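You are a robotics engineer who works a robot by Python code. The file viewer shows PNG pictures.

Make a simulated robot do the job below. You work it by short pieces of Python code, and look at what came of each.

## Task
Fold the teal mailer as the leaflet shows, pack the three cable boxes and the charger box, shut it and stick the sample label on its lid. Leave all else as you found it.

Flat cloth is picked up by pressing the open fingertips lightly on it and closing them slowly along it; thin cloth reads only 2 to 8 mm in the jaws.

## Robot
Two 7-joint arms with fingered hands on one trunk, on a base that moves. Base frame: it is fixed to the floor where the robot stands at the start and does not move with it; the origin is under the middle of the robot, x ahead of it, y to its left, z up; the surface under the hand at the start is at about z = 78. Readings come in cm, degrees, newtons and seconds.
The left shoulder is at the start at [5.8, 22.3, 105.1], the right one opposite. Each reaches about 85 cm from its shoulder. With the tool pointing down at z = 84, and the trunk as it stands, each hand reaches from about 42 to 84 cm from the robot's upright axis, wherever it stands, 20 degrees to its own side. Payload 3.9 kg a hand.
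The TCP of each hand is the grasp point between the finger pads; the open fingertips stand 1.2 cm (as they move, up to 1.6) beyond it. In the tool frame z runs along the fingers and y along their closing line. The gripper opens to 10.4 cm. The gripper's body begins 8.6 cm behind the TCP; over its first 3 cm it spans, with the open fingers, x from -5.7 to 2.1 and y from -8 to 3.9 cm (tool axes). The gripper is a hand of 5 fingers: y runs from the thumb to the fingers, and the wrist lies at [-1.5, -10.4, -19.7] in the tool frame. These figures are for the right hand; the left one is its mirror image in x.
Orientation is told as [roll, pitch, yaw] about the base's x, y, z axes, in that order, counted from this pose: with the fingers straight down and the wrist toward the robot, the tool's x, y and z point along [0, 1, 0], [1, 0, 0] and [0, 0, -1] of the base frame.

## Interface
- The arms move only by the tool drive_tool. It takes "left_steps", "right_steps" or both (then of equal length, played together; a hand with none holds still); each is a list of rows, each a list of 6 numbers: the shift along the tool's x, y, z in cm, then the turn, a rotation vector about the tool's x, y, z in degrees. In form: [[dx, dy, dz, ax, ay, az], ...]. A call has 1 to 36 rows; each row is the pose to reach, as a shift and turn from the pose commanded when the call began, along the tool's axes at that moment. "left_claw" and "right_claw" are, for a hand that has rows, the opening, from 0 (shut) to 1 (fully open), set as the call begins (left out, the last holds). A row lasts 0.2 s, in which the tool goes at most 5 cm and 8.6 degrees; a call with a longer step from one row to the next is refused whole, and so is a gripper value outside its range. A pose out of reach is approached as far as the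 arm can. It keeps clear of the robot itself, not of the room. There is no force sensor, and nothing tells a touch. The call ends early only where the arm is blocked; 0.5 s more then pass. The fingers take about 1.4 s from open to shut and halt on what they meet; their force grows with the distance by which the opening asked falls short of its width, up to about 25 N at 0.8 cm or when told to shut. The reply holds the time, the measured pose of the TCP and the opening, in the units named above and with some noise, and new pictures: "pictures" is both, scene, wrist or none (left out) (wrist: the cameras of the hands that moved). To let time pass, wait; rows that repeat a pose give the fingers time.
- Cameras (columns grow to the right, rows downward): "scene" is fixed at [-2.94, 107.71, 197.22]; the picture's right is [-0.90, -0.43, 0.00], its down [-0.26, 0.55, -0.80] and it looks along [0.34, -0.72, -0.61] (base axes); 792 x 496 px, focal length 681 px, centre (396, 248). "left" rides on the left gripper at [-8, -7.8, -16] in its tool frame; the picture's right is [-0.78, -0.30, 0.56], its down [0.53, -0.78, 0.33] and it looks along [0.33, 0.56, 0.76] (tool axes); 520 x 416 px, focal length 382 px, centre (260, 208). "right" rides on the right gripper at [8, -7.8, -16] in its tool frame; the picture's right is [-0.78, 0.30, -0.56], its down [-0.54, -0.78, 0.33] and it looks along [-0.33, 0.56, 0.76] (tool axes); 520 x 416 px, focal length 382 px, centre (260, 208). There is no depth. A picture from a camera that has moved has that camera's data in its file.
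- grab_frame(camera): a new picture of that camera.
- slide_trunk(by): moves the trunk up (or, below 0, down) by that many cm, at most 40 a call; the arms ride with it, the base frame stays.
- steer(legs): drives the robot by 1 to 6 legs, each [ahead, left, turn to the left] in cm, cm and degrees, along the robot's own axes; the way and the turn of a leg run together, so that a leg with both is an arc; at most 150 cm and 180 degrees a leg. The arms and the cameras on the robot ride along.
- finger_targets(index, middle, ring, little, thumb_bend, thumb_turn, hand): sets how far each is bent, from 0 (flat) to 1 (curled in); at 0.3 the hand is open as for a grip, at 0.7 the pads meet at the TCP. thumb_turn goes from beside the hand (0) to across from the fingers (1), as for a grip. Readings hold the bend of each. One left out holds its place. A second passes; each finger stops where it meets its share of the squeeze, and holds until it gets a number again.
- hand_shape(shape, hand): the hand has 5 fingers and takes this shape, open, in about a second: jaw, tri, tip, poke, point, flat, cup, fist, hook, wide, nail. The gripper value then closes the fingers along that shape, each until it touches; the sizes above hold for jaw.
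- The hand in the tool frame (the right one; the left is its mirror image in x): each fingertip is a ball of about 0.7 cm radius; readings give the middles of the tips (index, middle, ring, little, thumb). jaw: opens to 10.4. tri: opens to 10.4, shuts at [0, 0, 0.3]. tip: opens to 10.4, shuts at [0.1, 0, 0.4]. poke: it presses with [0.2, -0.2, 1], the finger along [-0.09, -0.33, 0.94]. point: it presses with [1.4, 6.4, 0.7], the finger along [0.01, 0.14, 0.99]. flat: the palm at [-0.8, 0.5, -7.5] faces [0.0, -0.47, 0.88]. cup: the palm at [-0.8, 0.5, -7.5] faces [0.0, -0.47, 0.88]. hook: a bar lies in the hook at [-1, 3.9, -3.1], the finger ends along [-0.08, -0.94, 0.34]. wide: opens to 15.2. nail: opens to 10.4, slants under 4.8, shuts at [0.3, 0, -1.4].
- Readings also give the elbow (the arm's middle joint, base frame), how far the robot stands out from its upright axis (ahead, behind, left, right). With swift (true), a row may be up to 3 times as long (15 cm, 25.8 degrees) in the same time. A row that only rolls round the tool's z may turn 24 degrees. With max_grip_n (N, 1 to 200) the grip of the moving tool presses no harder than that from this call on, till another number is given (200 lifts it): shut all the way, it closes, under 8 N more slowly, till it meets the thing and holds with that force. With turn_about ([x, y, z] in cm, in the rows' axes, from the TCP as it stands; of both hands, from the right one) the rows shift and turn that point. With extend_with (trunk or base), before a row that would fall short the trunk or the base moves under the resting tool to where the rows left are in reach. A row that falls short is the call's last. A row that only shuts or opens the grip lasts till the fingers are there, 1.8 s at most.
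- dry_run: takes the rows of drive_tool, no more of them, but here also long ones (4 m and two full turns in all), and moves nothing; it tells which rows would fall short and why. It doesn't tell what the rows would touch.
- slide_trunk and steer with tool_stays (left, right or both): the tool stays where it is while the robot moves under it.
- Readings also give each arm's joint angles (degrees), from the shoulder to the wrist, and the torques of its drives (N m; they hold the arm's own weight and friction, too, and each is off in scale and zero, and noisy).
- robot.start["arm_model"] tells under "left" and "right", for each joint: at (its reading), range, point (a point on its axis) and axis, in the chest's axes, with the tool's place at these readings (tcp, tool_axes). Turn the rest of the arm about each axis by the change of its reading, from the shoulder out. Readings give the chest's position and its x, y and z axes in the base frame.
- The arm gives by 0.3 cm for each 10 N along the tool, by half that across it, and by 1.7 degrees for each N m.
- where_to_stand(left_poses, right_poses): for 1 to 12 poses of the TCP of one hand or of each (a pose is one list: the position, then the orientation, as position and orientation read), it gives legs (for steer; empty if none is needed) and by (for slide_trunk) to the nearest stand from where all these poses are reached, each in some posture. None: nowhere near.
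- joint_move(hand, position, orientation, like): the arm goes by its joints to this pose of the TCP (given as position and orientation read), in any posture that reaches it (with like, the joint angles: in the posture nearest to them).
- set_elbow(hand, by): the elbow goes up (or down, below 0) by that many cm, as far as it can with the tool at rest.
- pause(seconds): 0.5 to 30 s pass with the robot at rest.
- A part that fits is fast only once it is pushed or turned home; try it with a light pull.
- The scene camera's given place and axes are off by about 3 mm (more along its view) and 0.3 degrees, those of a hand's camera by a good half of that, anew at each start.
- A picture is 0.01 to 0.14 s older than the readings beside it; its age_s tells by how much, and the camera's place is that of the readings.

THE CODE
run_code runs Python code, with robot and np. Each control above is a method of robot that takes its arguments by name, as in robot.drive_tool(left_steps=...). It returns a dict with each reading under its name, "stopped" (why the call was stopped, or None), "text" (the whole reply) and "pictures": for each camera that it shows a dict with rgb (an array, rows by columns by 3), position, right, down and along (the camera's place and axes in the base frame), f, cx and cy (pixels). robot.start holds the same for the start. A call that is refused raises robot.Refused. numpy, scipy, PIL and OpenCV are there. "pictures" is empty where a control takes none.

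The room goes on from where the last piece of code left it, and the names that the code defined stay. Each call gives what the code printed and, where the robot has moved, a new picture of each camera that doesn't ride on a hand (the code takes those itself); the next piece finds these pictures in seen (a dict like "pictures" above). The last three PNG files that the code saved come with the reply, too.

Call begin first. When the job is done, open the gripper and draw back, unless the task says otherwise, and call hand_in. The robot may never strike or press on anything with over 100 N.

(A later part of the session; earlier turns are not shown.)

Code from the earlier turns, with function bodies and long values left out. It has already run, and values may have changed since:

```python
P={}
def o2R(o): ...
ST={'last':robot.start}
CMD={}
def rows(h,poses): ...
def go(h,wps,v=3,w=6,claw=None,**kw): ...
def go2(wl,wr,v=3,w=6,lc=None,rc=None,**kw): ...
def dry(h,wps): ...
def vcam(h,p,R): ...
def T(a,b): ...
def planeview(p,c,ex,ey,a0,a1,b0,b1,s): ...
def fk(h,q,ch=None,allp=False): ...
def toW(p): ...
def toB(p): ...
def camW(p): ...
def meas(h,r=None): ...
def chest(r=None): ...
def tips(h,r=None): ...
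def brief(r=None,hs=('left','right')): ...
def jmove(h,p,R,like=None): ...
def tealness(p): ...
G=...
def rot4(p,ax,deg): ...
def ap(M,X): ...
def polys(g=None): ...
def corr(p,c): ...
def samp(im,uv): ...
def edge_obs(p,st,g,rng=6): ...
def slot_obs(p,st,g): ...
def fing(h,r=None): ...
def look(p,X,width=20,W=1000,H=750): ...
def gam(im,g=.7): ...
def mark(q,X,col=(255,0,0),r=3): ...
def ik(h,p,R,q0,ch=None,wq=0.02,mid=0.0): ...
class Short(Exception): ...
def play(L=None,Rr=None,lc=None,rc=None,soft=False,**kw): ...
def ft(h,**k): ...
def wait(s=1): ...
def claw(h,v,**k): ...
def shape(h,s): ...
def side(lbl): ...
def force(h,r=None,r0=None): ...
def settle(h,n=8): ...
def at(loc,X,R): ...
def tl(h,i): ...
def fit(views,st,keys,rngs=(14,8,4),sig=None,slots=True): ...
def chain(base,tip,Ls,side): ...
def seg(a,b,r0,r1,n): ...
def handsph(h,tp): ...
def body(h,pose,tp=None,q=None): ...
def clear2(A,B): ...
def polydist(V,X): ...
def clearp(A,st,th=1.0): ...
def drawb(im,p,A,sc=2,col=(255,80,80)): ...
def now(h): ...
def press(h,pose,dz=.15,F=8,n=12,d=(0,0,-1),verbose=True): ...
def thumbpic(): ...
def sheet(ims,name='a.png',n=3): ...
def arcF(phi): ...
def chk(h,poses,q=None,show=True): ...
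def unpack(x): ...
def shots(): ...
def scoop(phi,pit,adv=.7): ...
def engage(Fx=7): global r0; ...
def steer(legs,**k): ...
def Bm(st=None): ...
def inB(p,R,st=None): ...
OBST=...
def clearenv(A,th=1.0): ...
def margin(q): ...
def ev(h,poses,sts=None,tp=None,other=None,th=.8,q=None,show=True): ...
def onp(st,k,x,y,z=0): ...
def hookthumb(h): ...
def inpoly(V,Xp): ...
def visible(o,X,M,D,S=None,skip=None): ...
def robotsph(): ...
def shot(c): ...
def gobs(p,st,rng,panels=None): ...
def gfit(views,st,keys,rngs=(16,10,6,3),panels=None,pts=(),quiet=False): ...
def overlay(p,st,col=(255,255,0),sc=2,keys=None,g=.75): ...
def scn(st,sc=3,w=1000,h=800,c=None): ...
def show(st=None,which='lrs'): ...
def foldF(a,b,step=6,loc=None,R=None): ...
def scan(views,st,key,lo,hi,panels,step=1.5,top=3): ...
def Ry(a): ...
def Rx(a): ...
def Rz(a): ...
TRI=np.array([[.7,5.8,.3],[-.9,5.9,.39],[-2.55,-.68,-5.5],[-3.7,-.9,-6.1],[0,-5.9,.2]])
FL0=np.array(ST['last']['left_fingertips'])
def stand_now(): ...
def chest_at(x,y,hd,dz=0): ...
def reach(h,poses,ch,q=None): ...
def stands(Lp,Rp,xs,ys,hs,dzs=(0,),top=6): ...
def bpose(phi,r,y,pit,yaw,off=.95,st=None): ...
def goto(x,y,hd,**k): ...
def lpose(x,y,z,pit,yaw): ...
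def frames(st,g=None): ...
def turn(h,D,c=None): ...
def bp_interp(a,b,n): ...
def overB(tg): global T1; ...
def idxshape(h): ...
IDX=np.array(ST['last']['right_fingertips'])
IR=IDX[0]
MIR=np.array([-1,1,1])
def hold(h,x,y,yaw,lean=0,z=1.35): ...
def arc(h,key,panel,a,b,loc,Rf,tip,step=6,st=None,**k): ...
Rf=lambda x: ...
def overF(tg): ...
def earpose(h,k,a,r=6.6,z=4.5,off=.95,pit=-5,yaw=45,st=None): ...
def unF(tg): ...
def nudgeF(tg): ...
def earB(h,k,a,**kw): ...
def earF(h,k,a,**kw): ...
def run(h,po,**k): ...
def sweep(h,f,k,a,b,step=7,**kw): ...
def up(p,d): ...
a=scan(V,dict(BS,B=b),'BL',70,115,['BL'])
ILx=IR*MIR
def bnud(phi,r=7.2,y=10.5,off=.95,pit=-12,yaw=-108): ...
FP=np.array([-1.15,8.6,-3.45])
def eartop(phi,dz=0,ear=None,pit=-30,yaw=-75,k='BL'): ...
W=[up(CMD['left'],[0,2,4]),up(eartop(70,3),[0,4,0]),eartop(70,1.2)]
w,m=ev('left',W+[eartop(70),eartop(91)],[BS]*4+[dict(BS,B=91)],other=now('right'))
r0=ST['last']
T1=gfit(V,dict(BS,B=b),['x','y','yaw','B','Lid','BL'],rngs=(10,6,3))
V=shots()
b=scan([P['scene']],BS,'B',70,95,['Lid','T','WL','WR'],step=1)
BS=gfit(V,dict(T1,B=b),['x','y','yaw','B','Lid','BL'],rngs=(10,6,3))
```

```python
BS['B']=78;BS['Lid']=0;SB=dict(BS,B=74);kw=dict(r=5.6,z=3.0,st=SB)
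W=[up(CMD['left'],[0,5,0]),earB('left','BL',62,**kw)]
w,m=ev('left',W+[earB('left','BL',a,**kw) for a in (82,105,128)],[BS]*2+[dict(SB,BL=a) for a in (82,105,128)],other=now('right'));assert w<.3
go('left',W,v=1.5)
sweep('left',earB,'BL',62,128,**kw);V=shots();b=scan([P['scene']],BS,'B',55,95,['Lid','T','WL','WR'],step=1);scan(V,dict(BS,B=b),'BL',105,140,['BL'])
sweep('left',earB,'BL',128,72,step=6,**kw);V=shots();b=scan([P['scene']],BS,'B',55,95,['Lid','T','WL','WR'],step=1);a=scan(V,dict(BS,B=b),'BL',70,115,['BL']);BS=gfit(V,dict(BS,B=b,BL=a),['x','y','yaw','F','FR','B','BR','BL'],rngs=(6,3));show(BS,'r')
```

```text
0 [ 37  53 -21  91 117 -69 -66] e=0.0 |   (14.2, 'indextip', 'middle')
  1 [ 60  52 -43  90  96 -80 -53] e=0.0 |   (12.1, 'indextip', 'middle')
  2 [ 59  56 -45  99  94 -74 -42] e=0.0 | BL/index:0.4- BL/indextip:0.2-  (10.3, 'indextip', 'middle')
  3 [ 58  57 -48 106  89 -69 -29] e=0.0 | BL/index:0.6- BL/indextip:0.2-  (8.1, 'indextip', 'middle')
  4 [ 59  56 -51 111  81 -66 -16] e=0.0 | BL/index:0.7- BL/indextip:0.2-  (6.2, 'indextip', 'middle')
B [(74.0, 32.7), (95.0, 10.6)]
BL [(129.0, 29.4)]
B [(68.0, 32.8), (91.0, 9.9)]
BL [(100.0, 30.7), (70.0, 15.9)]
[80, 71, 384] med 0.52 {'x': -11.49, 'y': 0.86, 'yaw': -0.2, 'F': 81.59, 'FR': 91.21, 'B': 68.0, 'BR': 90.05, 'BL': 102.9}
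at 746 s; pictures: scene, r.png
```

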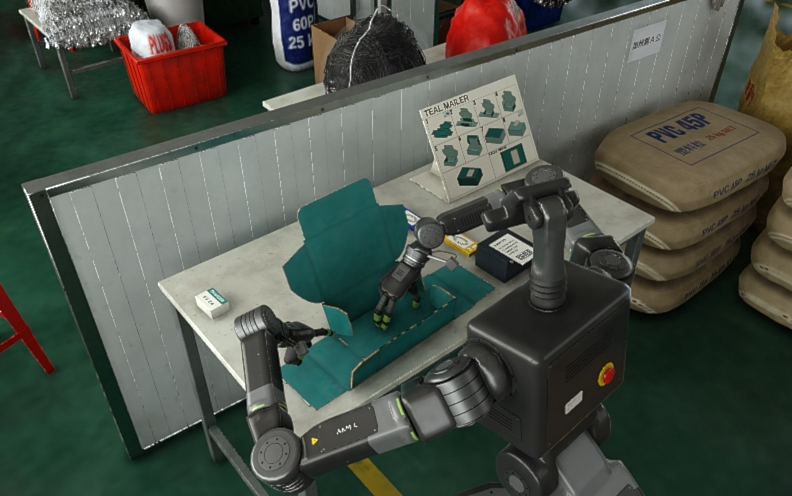

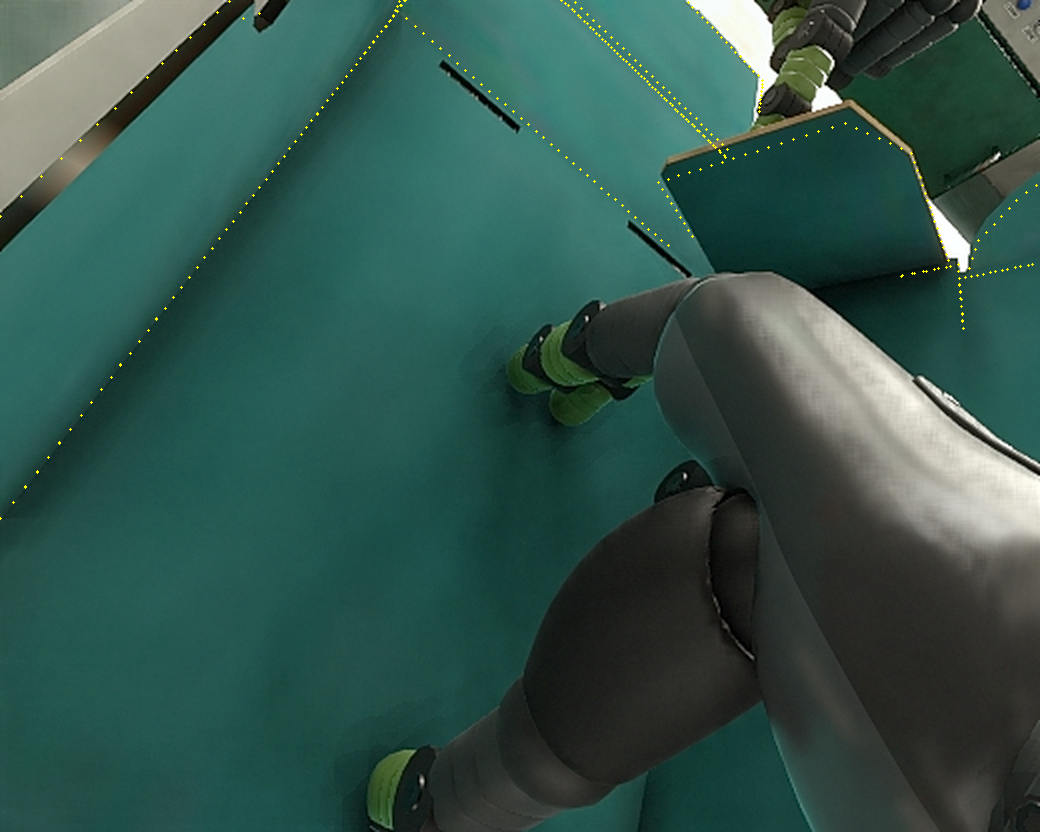

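```python
BS['BL']=100
def earF(h,k,a,**kw): return earpose(h,k,a,pit=0,yaw=np.interp(a,[0,60,130],[70,75,92]),**kw)
SF=dict(BS,F=86);kw=dict(r=6.0,z=3.5,st=SF)
W=[up(CMD['left'],[0,4,3]),up(earF('left','FL',5,r=10.5,z=4),1),up(earF('left','FL',-14,r=10,z=4,st=BS),0),earF('left','FL',-14,r=6,z=3.5,st=BS)]
w,m=ev('left',W+[earF('left','FL',a,**kw) for a in (0,60,126)],[BS]*4+[dict(SF,FL=a) for a in (0,60,126)],other=now('right'))
```

```text
0 [ 62  59 -44  92 101 -80 -52] e=0.0 |   (15.5, 'indextip', 'middle')
  1 [ 37  95 -42 120 118 -52 -57] e=0.0 |   (21.0, 'indextip', 'index')
  2 [ 38 100 -50 127 118 -43 -59] e=0.0 |   (21.6, 'indextip', 'index')
  3 [ 36  92 -45 129 106 -45 -44] e=0.0 |   (17.8, 'indextip', 'index')
  4 [ 36  89 -42 126 106 -49 -44] e=0.0 | FL/index:-0.1- FL/indextip:-0.1-  (17.2, 'indextip', 'index')
  5 [ 44  70 -37 114  99 -68 -43] e=0.0 | FL/index:0.3- FL/indextip:0.2-  (12.8, 'indextip', 'index')
  6 [ 57  53 -47 104  97 -79 -51] e=0.0 | FL/index:0.6- FL/indextip:0.2-  (6.5, 'indextip', 'index')
at 746 s; pictures: none, as the robot has not moved
```

```python
go('left',W,v=1.5)
sweep('left',earF,'FL',-14,123,**kw);V=shots();f=scan(V,dict(BS,FL=123),'F',70,95,['F'],step=1);scan(V,dict(BS,F=f),'FL',105,140,['FL'])
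sweep('left',earF,'FL',123,72,step=6,**kw);V=shots();f=scan(V,BS,'F',70,95,['F'],step=1);a=scan(V,dict(BS,F=f),'FL',70,115,['FL']);BS=gfit(V,dict(BS,F=f,FL=a),['x','y','yaw','F','FR','FL','B','BR','BL'],rngs=(6,3));show(BS,'lrs')
```

```text
F [(84.0, 22.9), (70.0, 8.3)]
FL [(126.0, 28.1), (105.0, 10.3)]
F [(83.0, 24.4)]
FL [(89.5, 28.1), (110.5, 14.0)]
[89, 101, 402] med 0.37 {'x': -11.52, 'y': 0.65, 'yaw': 0.16, 'F': 82.81, 'FR': 91.85, 'FL': 87.29, 'B': 67.65, 'BR': 91.07, 'BL': 98.76}
at 762 s; pictures: scene, l.png, r.png, s.png
```

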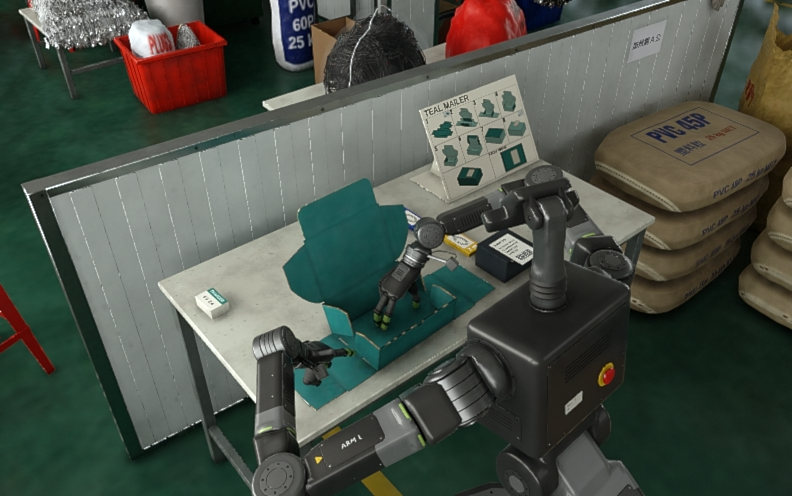

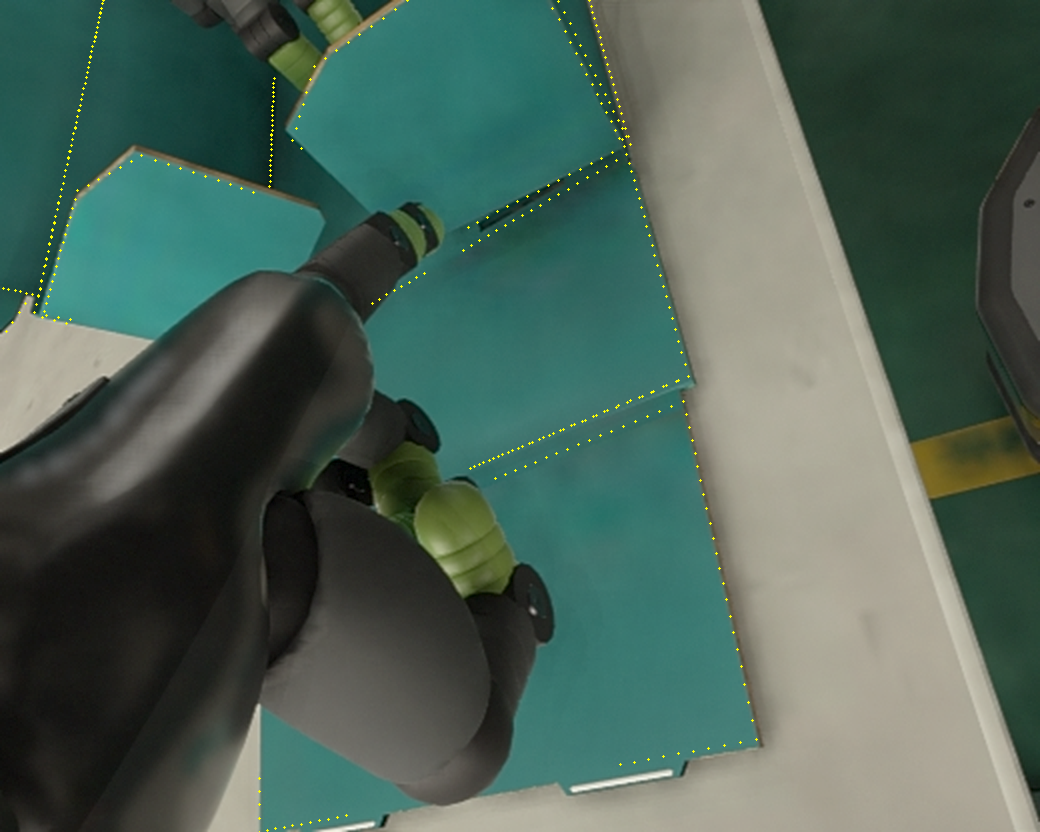

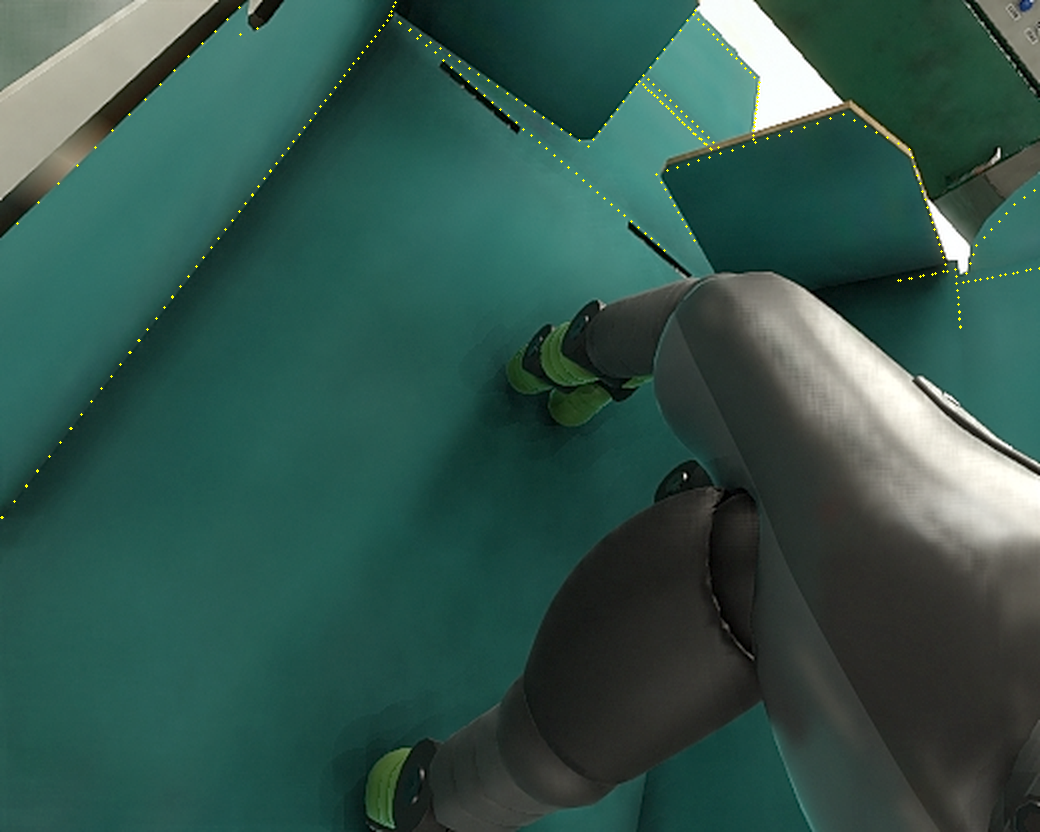

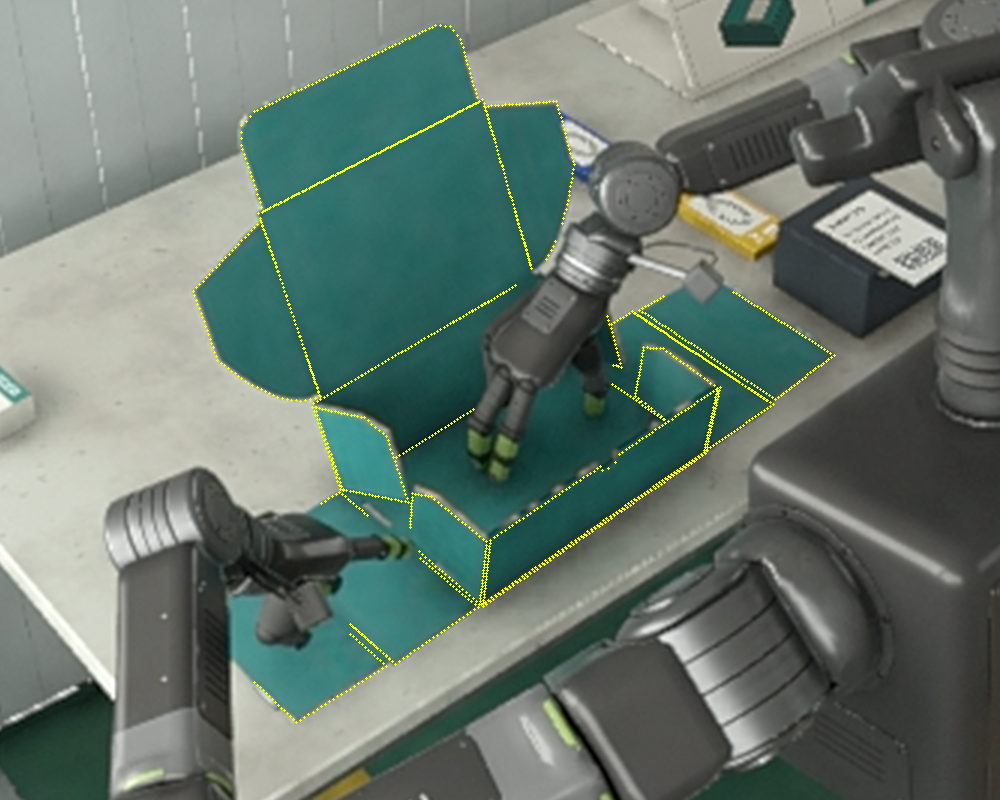

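```python
W=[up(CMD['left'],[0,3,6]),up(eartop(68,3),[0,4,0]),eartop(68,1.0)]
w,m=ev('left',W+[eartop(68,-.4),eartop(91,-.6)],[BS]*4+[dict(BS,B=91)],other=now('right'));assert w<.3
go('left',W,v=1.5);r0=ST['last']
play(L=[eartop(a,-.75) for a in np.linspace(66,91,9)]);print(force('left',ST['last'],r0))
V=shots();b=scan([P['scene']],BS,'B',70,95,['Lid','T','WL','WR'],step=1);T1=gfit(V,dict(BS,B=b),['x','y','yaw','B','Lid','BL'],rngs=(10,6,3));show(T1,'r')
wait(30);print(force('left',ST['last'],r0))
go('left',[eartop(91,3)],v=.4);wait(1)
V=shots();b=scan([P['scene']],BS,'B',70,95,['Lid','T','WL','WR'],step=1);BS=gfit(V,dict(T1,B=b,Lid=0),['x','y','yaw','B','BL'],rngs=(10,6,3))
```

```text
0 [ 55  70 -39 110 106 -77 -46] e=0.0 |   (15.4, 'indextip', 'index')
  1 [ 46  49 -27  87 115 -69 -64] e=0.0 |   (13.0, 'indextip', 'palm')
  2 [ 43  44 -25  89 108 -67 -61] e=0.0 |   (9.0, 'indextip', 'middle')
  3 [ 41  41 -22  88 105 -69 -62] e=0.0 | BL/index:0.5- BL/indextip:0.2+  (8.5, 'indextip', 'middle')
  4 [ 33  43 -18  95 104 -67 -62] e=0.0 | BL/index:0.4+ BL/indextip:0.1+  (6.9, 'indextip', 'middle')
[ 0.84 -0.85 -0.03]
B [(88.0, 32.5), (81.0, 16.8)]
[64, 67, 374] med 0.19 {'x': -11.52, 'y': 0.65, 'yaw': 0.08, 'B': 91.64, 'Lid': -5.71, 'BL': 102.16}
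[ 0.5  -1.17  2.89]
B [(80.0, 32.7), (94.0, 7.6)]
[74, 62, 365] med 0.49 {'x': -11.53, 'y': 0.68, 'yaw': 0.28, 'B': 80.05, 'BL': 106.82}
at 807 s; pictures: scene, r.png
```

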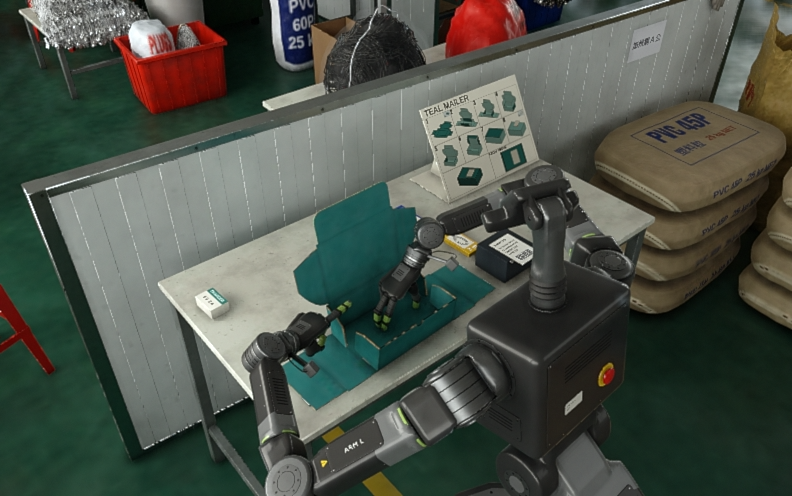

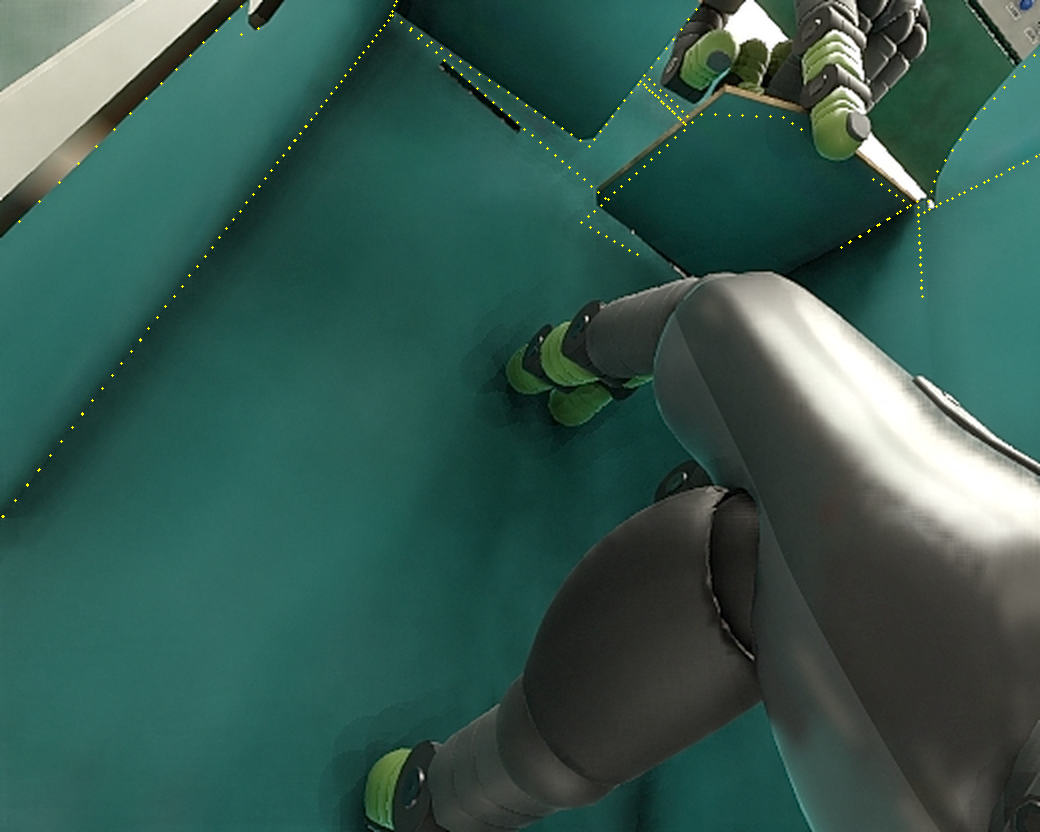

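```python
import inspect
names="o2R R2o Rx meas tips tl fing brief sync go go2 play run up at turn claw shape ft settle wait hookthumb idxshape jmove steer goto stand_now stands reach chest_at ik fk chk dry force press hold inB Bm onp frames polys ap arc sweep earpose earF earB eartop bpose lpose ev body now clearp clear2 clearenv shot shots P save sv sheet proj bp tri ortho look planeview gam overlay scn show fit gfit scan".split()
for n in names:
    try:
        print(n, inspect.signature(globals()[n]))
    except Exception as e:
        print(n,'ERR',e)
print(BS)
print(G)
print(OBST)
print(brief())
show(BS,'lrs')
```

```text
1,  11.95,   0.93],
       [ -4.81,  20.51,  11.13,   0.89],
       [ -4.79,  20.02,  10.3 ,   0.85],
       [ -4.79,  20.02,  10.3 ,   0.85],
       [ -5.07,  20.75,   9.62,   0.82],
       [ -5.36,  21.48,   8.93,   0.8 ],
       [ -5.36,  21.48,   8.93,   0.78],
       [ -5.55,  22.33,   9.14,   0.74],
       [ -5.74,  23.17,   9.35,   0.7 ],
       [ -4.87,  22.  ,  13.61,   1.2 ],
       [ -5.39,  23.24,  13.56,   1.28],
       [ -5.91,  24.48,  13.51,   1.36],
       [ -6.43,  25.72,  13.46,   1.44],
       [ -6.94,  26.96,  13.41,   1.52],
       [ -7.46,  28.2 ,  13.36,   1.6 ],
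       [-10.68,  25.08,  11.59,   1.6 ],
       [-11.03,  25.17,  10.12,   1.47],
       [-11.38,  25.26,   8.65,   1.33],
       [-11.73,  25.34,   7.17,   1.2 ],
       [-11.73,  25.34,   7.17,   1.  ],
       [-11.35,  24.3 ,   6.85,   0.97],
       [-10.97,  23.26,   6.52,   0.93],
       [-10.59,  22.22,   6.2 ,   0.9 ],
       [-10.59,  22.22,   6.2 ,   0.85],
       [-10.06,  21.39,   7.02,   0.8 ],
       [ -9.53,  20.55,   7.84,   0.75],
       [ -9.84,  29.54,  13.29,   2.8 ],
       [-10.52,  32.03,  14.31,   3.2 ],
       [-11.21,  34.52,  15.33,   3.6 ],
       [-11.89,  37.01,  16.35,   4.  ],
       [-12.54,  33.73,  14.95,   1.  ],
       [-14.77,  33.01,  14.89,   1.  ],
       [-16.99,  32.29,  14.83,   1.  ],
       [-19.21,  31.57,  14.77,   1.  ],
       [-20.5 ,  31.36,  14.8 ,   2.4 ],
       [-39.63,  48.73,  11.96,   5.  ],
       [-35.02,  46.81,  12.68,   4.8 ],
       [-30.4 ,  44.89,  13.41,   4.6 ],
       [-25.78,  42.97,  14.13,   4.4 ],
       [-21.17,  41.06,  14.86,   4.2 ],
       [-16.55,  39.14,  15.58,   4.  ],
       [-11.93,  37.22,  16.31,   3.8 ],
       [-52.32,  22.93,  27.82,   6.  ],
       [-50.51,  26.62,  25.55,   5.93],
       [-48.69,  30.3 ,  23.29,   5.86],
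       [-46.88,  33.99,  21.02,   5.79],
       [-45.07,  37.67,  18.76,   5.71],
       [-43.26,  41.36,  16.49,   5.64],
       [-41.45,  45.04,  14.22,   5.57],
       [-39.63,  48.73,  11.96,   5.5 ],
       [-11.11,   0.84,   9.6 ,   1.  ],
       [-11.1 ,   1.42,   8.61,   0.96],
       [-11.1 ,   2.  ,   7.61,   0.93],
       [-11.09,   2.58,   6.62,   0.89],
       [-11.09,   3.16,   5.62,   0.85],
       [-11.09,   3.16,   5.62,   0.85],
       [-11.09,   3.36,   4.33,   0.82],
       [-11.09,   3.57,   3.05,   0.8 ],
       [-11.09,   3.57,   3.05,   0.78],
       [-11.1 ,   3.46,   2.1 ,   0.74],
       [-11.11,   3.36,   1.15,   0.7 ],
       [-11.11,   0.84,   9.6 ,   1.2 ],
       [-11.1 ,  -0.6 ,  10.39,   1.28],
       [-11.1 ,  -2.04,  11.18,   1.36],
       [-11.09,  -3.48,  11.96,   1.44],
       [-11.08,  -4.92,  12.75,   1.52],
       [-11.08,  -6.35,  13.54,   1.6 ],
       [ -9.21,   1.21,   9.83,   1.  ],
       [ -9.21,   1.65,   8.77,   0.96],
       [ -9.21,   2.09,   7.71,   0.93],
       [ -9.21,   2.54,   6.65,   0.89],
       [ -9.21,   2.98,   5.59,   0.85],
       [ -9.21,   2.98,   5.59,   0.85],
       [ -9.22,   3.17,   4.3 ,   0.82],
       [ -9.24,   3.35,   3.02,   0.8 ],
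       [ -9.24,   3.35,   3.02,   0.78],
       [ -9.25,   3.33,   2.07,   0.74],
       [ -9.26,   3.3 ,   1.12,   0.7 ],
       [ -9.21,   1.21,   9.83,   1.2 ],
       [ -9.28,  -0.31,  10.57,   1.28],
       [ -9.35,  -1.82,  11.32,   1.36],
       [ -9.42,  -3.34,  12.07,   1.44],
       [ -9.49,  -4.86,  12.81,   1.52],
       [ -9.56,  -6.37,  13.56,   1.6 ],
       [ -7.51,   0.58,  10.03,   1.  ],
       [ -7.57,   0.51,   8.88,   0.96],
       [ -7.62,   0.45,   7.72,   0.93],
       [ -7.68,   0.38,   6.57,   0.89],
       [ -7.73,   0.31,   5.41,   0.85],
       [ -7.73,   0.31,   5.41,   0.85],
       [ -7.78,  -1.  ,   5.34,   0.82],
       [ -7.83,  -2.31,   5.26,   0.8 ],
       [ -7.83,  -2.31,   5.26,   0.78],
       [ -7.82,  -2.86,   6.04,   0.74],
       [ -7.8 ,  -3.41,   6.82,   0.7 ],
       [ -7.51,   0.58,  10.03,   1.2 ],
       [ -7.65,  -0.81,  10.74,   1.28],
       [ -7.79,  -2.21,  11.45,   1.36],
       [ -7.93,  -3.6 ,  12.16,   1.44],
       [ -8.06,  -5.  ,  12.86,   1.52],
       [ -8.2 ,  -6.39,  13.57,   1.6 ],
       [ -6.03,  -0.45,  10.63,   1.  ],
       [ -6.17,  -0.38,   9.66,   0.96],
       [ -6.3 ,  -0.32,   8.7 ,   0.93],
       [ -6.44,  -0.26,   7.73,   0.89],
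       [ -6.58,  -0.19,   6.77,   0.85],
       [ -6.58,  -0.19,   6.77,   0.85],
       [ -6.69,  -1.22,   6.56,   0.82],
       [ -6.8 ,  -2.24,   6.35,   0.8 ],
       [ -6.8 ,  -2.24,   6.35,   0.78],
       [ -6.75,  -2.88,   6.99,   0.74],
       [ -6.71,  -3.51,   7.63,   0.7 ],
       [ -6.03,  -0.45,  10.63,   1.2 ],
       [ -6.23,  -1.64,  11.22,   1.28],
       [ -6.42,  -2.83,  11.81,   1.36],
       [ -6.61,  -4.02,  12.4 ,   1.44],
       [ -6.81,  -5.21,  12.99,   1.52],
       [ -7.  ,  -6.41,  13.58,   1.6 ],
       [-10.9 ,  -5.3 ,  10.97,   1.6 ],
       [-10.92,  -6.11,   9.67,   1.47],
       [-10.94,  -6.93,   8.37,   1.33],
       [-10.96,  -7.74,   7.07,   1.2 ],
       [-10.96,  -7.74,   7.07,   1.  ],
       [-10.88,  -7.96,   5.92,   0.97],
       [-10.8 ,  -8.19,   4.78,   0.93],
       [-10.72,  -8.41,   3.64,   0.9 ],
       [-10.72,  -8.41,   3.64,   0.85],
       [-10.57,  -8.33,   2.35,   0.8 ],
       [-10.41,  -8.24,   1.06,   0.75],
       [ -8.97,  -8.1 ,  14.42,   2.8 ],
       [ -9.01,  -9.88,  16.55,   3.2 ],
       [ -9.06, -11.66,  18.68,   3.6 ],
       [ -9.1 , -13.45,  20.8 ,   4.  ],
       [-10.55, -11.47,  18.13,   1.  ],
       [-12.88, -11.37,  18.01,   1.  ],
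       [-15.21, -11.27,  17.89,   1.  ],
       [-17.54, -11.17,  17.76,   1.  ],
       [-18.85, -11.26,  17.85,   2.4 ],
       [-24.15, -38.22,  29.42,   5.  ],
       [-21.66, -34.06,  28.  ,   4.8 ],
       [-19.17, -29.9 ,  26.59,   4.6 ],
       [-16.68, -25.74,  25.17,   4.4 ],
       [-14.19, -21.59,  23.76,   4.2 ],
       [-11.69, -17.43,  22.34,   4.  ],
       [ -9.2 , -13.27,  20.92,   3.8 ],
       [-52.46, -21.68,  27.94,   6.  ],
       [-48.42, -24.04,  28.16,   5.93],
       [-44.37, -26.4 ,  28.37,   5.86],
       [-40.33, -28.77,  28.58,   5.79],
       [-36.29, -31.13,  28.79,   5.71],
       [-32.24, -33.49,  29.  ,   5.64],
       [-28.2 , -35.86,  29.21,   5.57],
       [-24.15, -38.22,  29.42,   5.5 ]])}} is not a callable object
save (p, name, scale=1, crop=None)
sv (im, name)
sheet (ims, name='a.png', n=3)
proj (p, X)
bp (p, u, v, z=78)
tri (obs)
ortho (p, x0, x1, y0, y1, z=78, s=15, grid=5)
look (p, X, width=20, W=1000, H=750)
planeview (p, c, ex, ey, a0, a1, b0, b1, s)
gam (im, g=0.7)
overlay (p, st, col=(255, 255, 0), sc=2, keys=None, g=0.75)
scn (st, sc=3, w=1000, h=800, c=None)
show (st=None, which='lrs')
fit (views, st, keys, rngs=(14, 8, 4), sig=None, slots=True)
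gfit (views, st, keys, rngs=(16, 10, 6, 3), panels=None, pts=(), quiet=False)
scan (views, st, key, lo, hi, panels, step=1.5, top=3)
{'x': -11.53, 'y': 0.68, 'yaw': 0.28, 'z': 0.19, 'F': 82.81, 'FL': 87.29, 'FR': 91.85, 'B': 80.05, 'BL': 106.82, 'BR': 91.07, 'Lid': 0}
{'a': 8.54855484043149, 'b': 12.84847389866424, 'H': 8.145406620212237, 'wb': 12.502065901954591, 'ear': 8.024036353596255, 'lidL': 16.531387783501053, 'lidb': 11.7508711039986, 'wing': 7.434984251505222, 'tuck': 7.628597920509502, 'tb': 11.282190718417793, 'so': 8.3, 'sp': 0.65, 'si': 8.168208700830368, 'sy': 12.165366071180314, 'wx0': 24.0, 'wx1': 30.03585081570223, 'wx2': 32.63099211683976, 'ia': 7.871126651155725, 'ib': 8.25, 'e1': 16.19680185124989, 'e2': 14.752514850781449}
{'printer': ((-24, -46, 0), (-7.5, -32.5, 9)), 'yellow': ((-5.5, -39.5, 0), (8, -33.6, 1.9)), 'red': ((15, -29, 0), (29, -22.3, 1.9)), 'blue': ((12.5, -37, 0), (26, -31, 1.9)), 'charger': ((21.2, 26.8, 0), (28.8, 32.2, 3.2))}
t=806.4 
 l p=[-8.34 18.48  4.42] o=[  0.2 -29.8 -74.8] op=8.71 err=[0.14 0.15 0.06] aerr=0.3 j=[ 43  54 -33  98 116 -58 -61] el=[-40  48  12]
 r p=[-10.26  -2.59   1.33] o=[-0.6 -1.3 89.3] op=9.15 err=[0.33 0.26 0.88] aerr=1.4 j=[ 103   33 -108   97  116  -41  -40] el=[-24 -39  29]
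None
at 807 s; pictures: l.png, r.png, s.png
```

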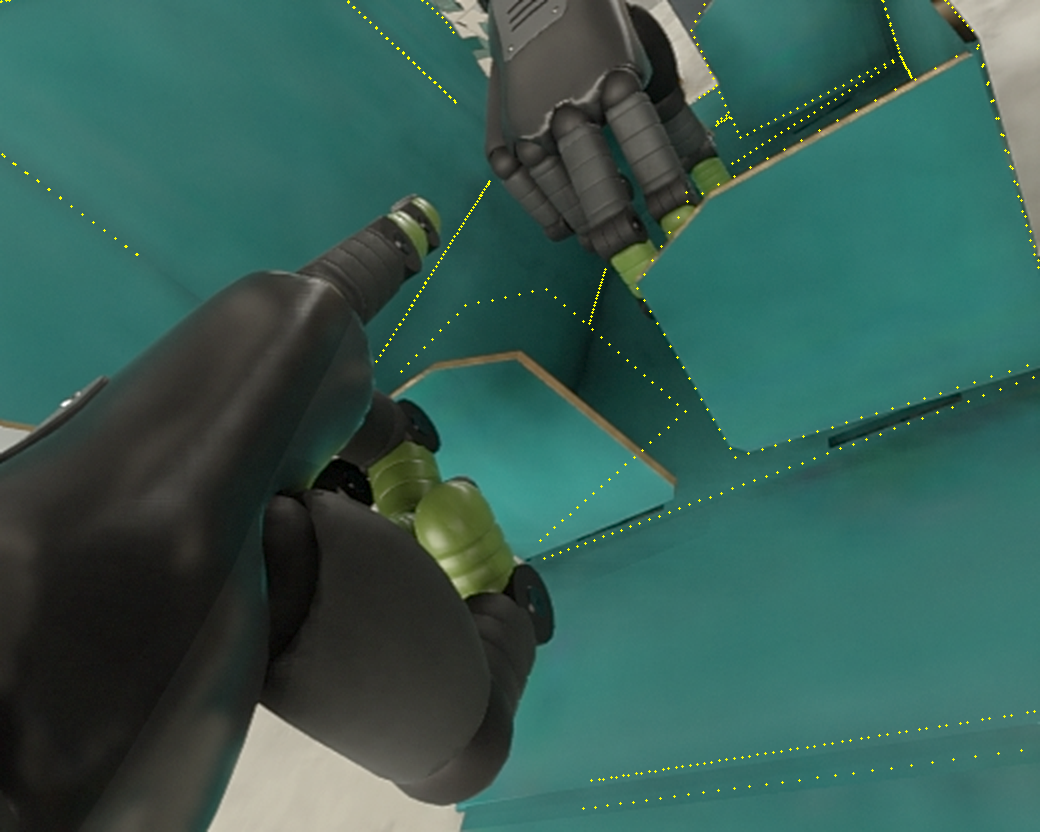

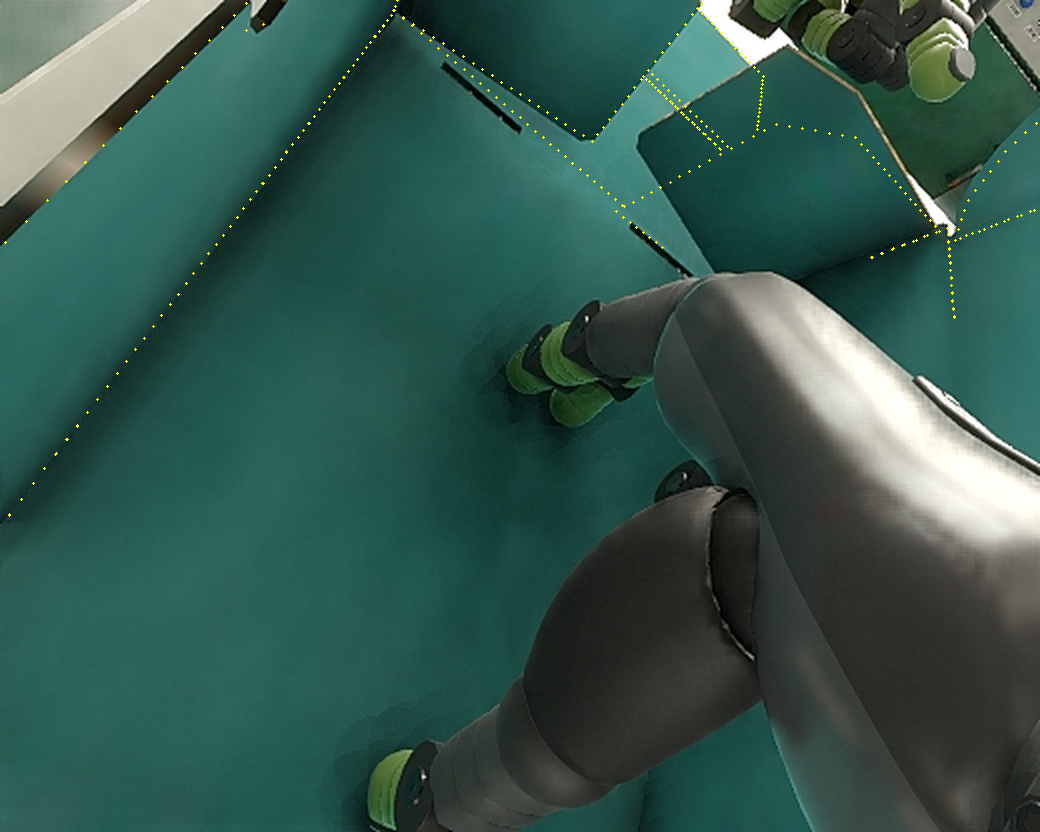

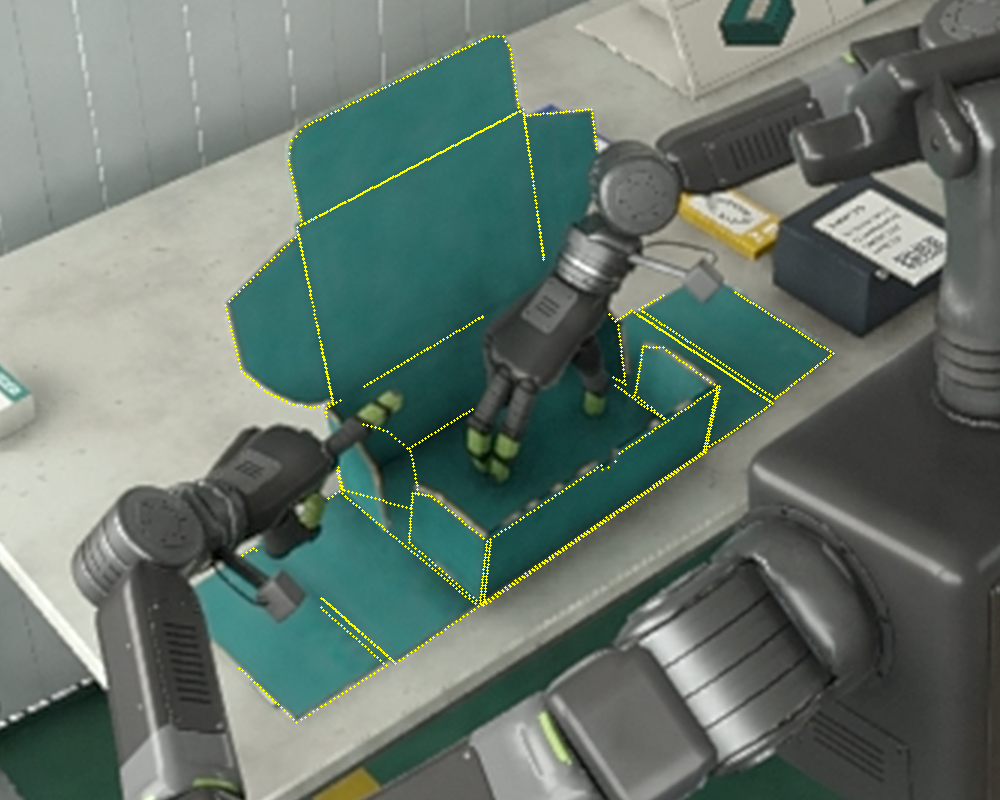

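```python
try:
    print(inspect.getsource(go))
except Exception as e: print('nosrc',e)
V=shots()
print(type(V), len(V))
for k,lo,hi in (('BL',55,115),('FL',60,110),('BR',60,115),('FR',60,115)):
    print(k, scan(V,BS,k,lo,hi,[k]))
print(meas('left')); print(tips('left')); print(tips('right')); print(fing('left'),fing('right'))
print(FL0, TRI, IDX)
print(stand_now())
print({k:v for k,v in polys().items()})
print(ST.keys())
```

```text
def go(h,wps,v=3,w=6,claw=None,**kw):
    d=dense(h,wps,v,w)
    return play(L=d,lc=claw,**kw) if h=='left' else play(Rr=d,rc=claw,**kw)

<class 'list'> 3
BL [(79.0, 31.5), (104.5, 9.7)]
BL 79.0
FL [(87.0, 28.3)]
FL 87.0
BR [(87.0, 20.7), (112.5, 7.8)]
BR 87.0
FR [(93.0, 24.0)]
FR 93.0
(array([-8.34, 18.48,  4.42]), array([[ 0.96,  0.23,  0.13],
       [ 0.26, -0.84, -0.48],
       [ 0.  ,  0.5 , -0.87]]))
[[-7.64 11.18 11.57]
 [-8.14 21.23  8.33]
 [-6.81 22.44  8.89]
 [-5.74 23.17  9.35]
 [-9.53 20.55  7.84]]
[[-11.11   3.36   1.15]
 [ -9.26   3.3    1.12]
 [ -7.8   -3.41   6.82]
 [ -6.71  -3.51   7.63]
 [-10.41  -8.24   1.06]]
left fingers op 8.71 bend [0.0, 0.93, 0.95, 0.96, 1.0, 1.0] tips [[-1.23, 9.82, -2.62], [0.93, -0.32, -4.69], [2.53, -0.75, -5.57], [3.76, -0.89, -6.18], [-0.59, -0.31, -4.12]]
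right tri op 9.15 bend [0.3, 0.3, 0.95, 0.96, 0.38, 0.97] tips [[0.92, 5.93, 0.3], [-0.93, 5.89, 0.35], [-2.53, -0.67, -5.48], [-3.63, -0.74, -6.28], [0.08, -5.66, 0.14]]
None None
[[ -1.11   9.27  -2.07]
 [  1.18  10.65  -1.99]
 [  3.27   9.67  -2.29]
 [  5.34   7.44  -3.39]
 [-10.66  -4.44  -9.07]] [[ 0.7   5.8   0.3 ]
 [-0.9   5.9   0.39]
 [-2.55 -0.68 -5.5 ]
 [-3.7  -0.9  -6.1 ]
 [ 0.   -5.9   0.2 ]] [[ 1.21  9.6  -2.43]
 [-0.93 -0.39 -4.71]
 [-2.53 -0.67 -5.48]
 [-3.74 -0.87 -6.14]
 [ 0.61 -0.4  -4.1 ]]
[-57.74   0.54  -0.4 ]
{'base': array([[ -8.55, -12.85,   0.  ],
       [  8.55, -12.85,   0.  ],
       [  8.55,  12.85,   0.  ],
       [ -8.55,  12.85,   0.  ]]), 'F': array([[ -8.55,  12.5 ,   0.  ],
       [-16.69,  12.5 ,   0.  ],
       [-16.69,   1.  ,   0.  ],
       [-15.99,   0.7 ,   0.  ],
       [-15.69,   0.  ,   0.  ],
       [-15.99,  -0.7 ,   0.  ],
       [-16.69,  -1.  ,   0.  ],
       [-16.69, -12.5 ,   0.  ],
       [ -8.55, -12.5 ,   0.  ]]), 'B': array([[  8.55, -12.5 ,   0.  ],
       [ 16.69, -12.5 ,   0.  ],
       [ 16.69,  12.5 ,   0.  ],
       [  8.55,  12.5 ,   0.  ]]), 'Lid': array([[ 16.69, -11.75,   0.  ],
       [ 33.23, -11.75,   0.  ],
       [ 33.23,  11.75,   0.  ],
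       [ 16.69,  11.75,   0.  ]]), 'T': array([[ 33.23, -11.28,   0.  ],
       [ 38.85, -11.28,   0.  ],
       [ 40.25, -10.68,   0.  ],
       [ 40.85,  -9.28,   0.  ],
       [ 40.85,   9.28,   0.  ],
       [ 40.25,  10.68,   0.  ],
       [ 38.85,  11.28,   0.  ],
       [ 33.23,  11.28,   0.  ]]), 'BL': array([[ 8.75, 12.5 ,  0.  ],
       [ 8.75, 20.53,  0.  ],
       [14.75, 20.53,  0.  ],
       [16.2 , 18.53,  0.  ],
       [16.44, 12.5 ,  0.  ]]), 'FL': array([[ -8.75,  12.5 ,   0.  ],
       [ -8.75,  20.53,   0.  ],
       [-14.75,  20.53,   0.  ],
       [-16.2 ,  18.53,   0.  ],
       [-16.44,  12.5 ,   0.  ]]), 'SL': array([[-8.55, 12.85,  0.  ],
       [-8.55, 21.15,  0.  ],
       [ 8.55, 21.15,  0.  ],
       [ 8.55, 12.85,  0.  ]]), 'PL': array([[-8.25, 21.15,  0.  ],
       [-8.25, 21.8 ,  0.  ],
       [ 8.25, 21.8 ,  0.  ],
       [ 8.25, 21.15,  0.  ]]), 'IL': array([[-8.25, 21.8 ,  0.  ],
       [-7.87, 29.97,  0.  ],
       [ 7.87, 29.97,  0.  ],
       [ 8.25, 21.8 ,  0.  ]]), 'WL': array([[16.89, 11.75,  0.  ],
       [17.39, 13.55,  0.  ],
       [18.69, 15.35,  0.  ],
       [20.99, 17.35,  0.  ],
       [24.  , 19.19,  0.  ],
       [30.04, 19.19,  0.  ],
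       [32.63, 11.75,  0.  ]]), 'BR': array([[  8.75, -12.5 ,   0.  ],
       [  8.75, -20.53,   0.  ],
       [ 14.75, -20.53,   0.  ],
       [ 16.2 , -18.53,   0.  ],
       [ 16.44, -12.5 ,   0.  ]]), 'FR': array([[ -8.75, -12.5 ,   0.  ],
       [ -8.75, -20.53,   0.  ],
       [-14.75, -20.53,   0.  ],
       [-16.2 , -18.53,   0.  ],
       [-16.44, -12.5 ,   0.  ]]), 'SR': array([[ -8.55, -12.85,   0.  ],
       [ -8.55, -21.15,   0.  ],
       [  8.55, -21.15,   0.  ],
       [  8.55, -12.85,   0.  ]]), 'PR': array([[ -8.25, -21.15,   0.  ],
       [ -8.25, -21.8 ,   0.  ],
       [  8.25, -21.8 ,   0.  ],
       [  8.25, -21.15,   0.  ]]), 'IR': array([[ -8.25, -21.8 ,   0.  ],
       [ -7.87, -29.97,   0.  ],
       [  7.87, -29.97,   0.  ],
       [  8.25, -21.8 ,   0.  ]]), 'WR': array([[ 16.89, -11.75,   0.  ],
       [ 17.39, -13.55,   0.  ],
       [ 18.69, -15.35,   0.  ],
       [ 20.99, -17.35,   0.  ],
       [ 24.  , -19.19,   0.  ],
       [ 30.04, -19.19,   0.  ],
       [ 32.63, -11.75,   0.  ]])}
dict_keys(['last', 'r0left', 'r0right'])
at 809 s; pictures: none, as the robot has not moved
```

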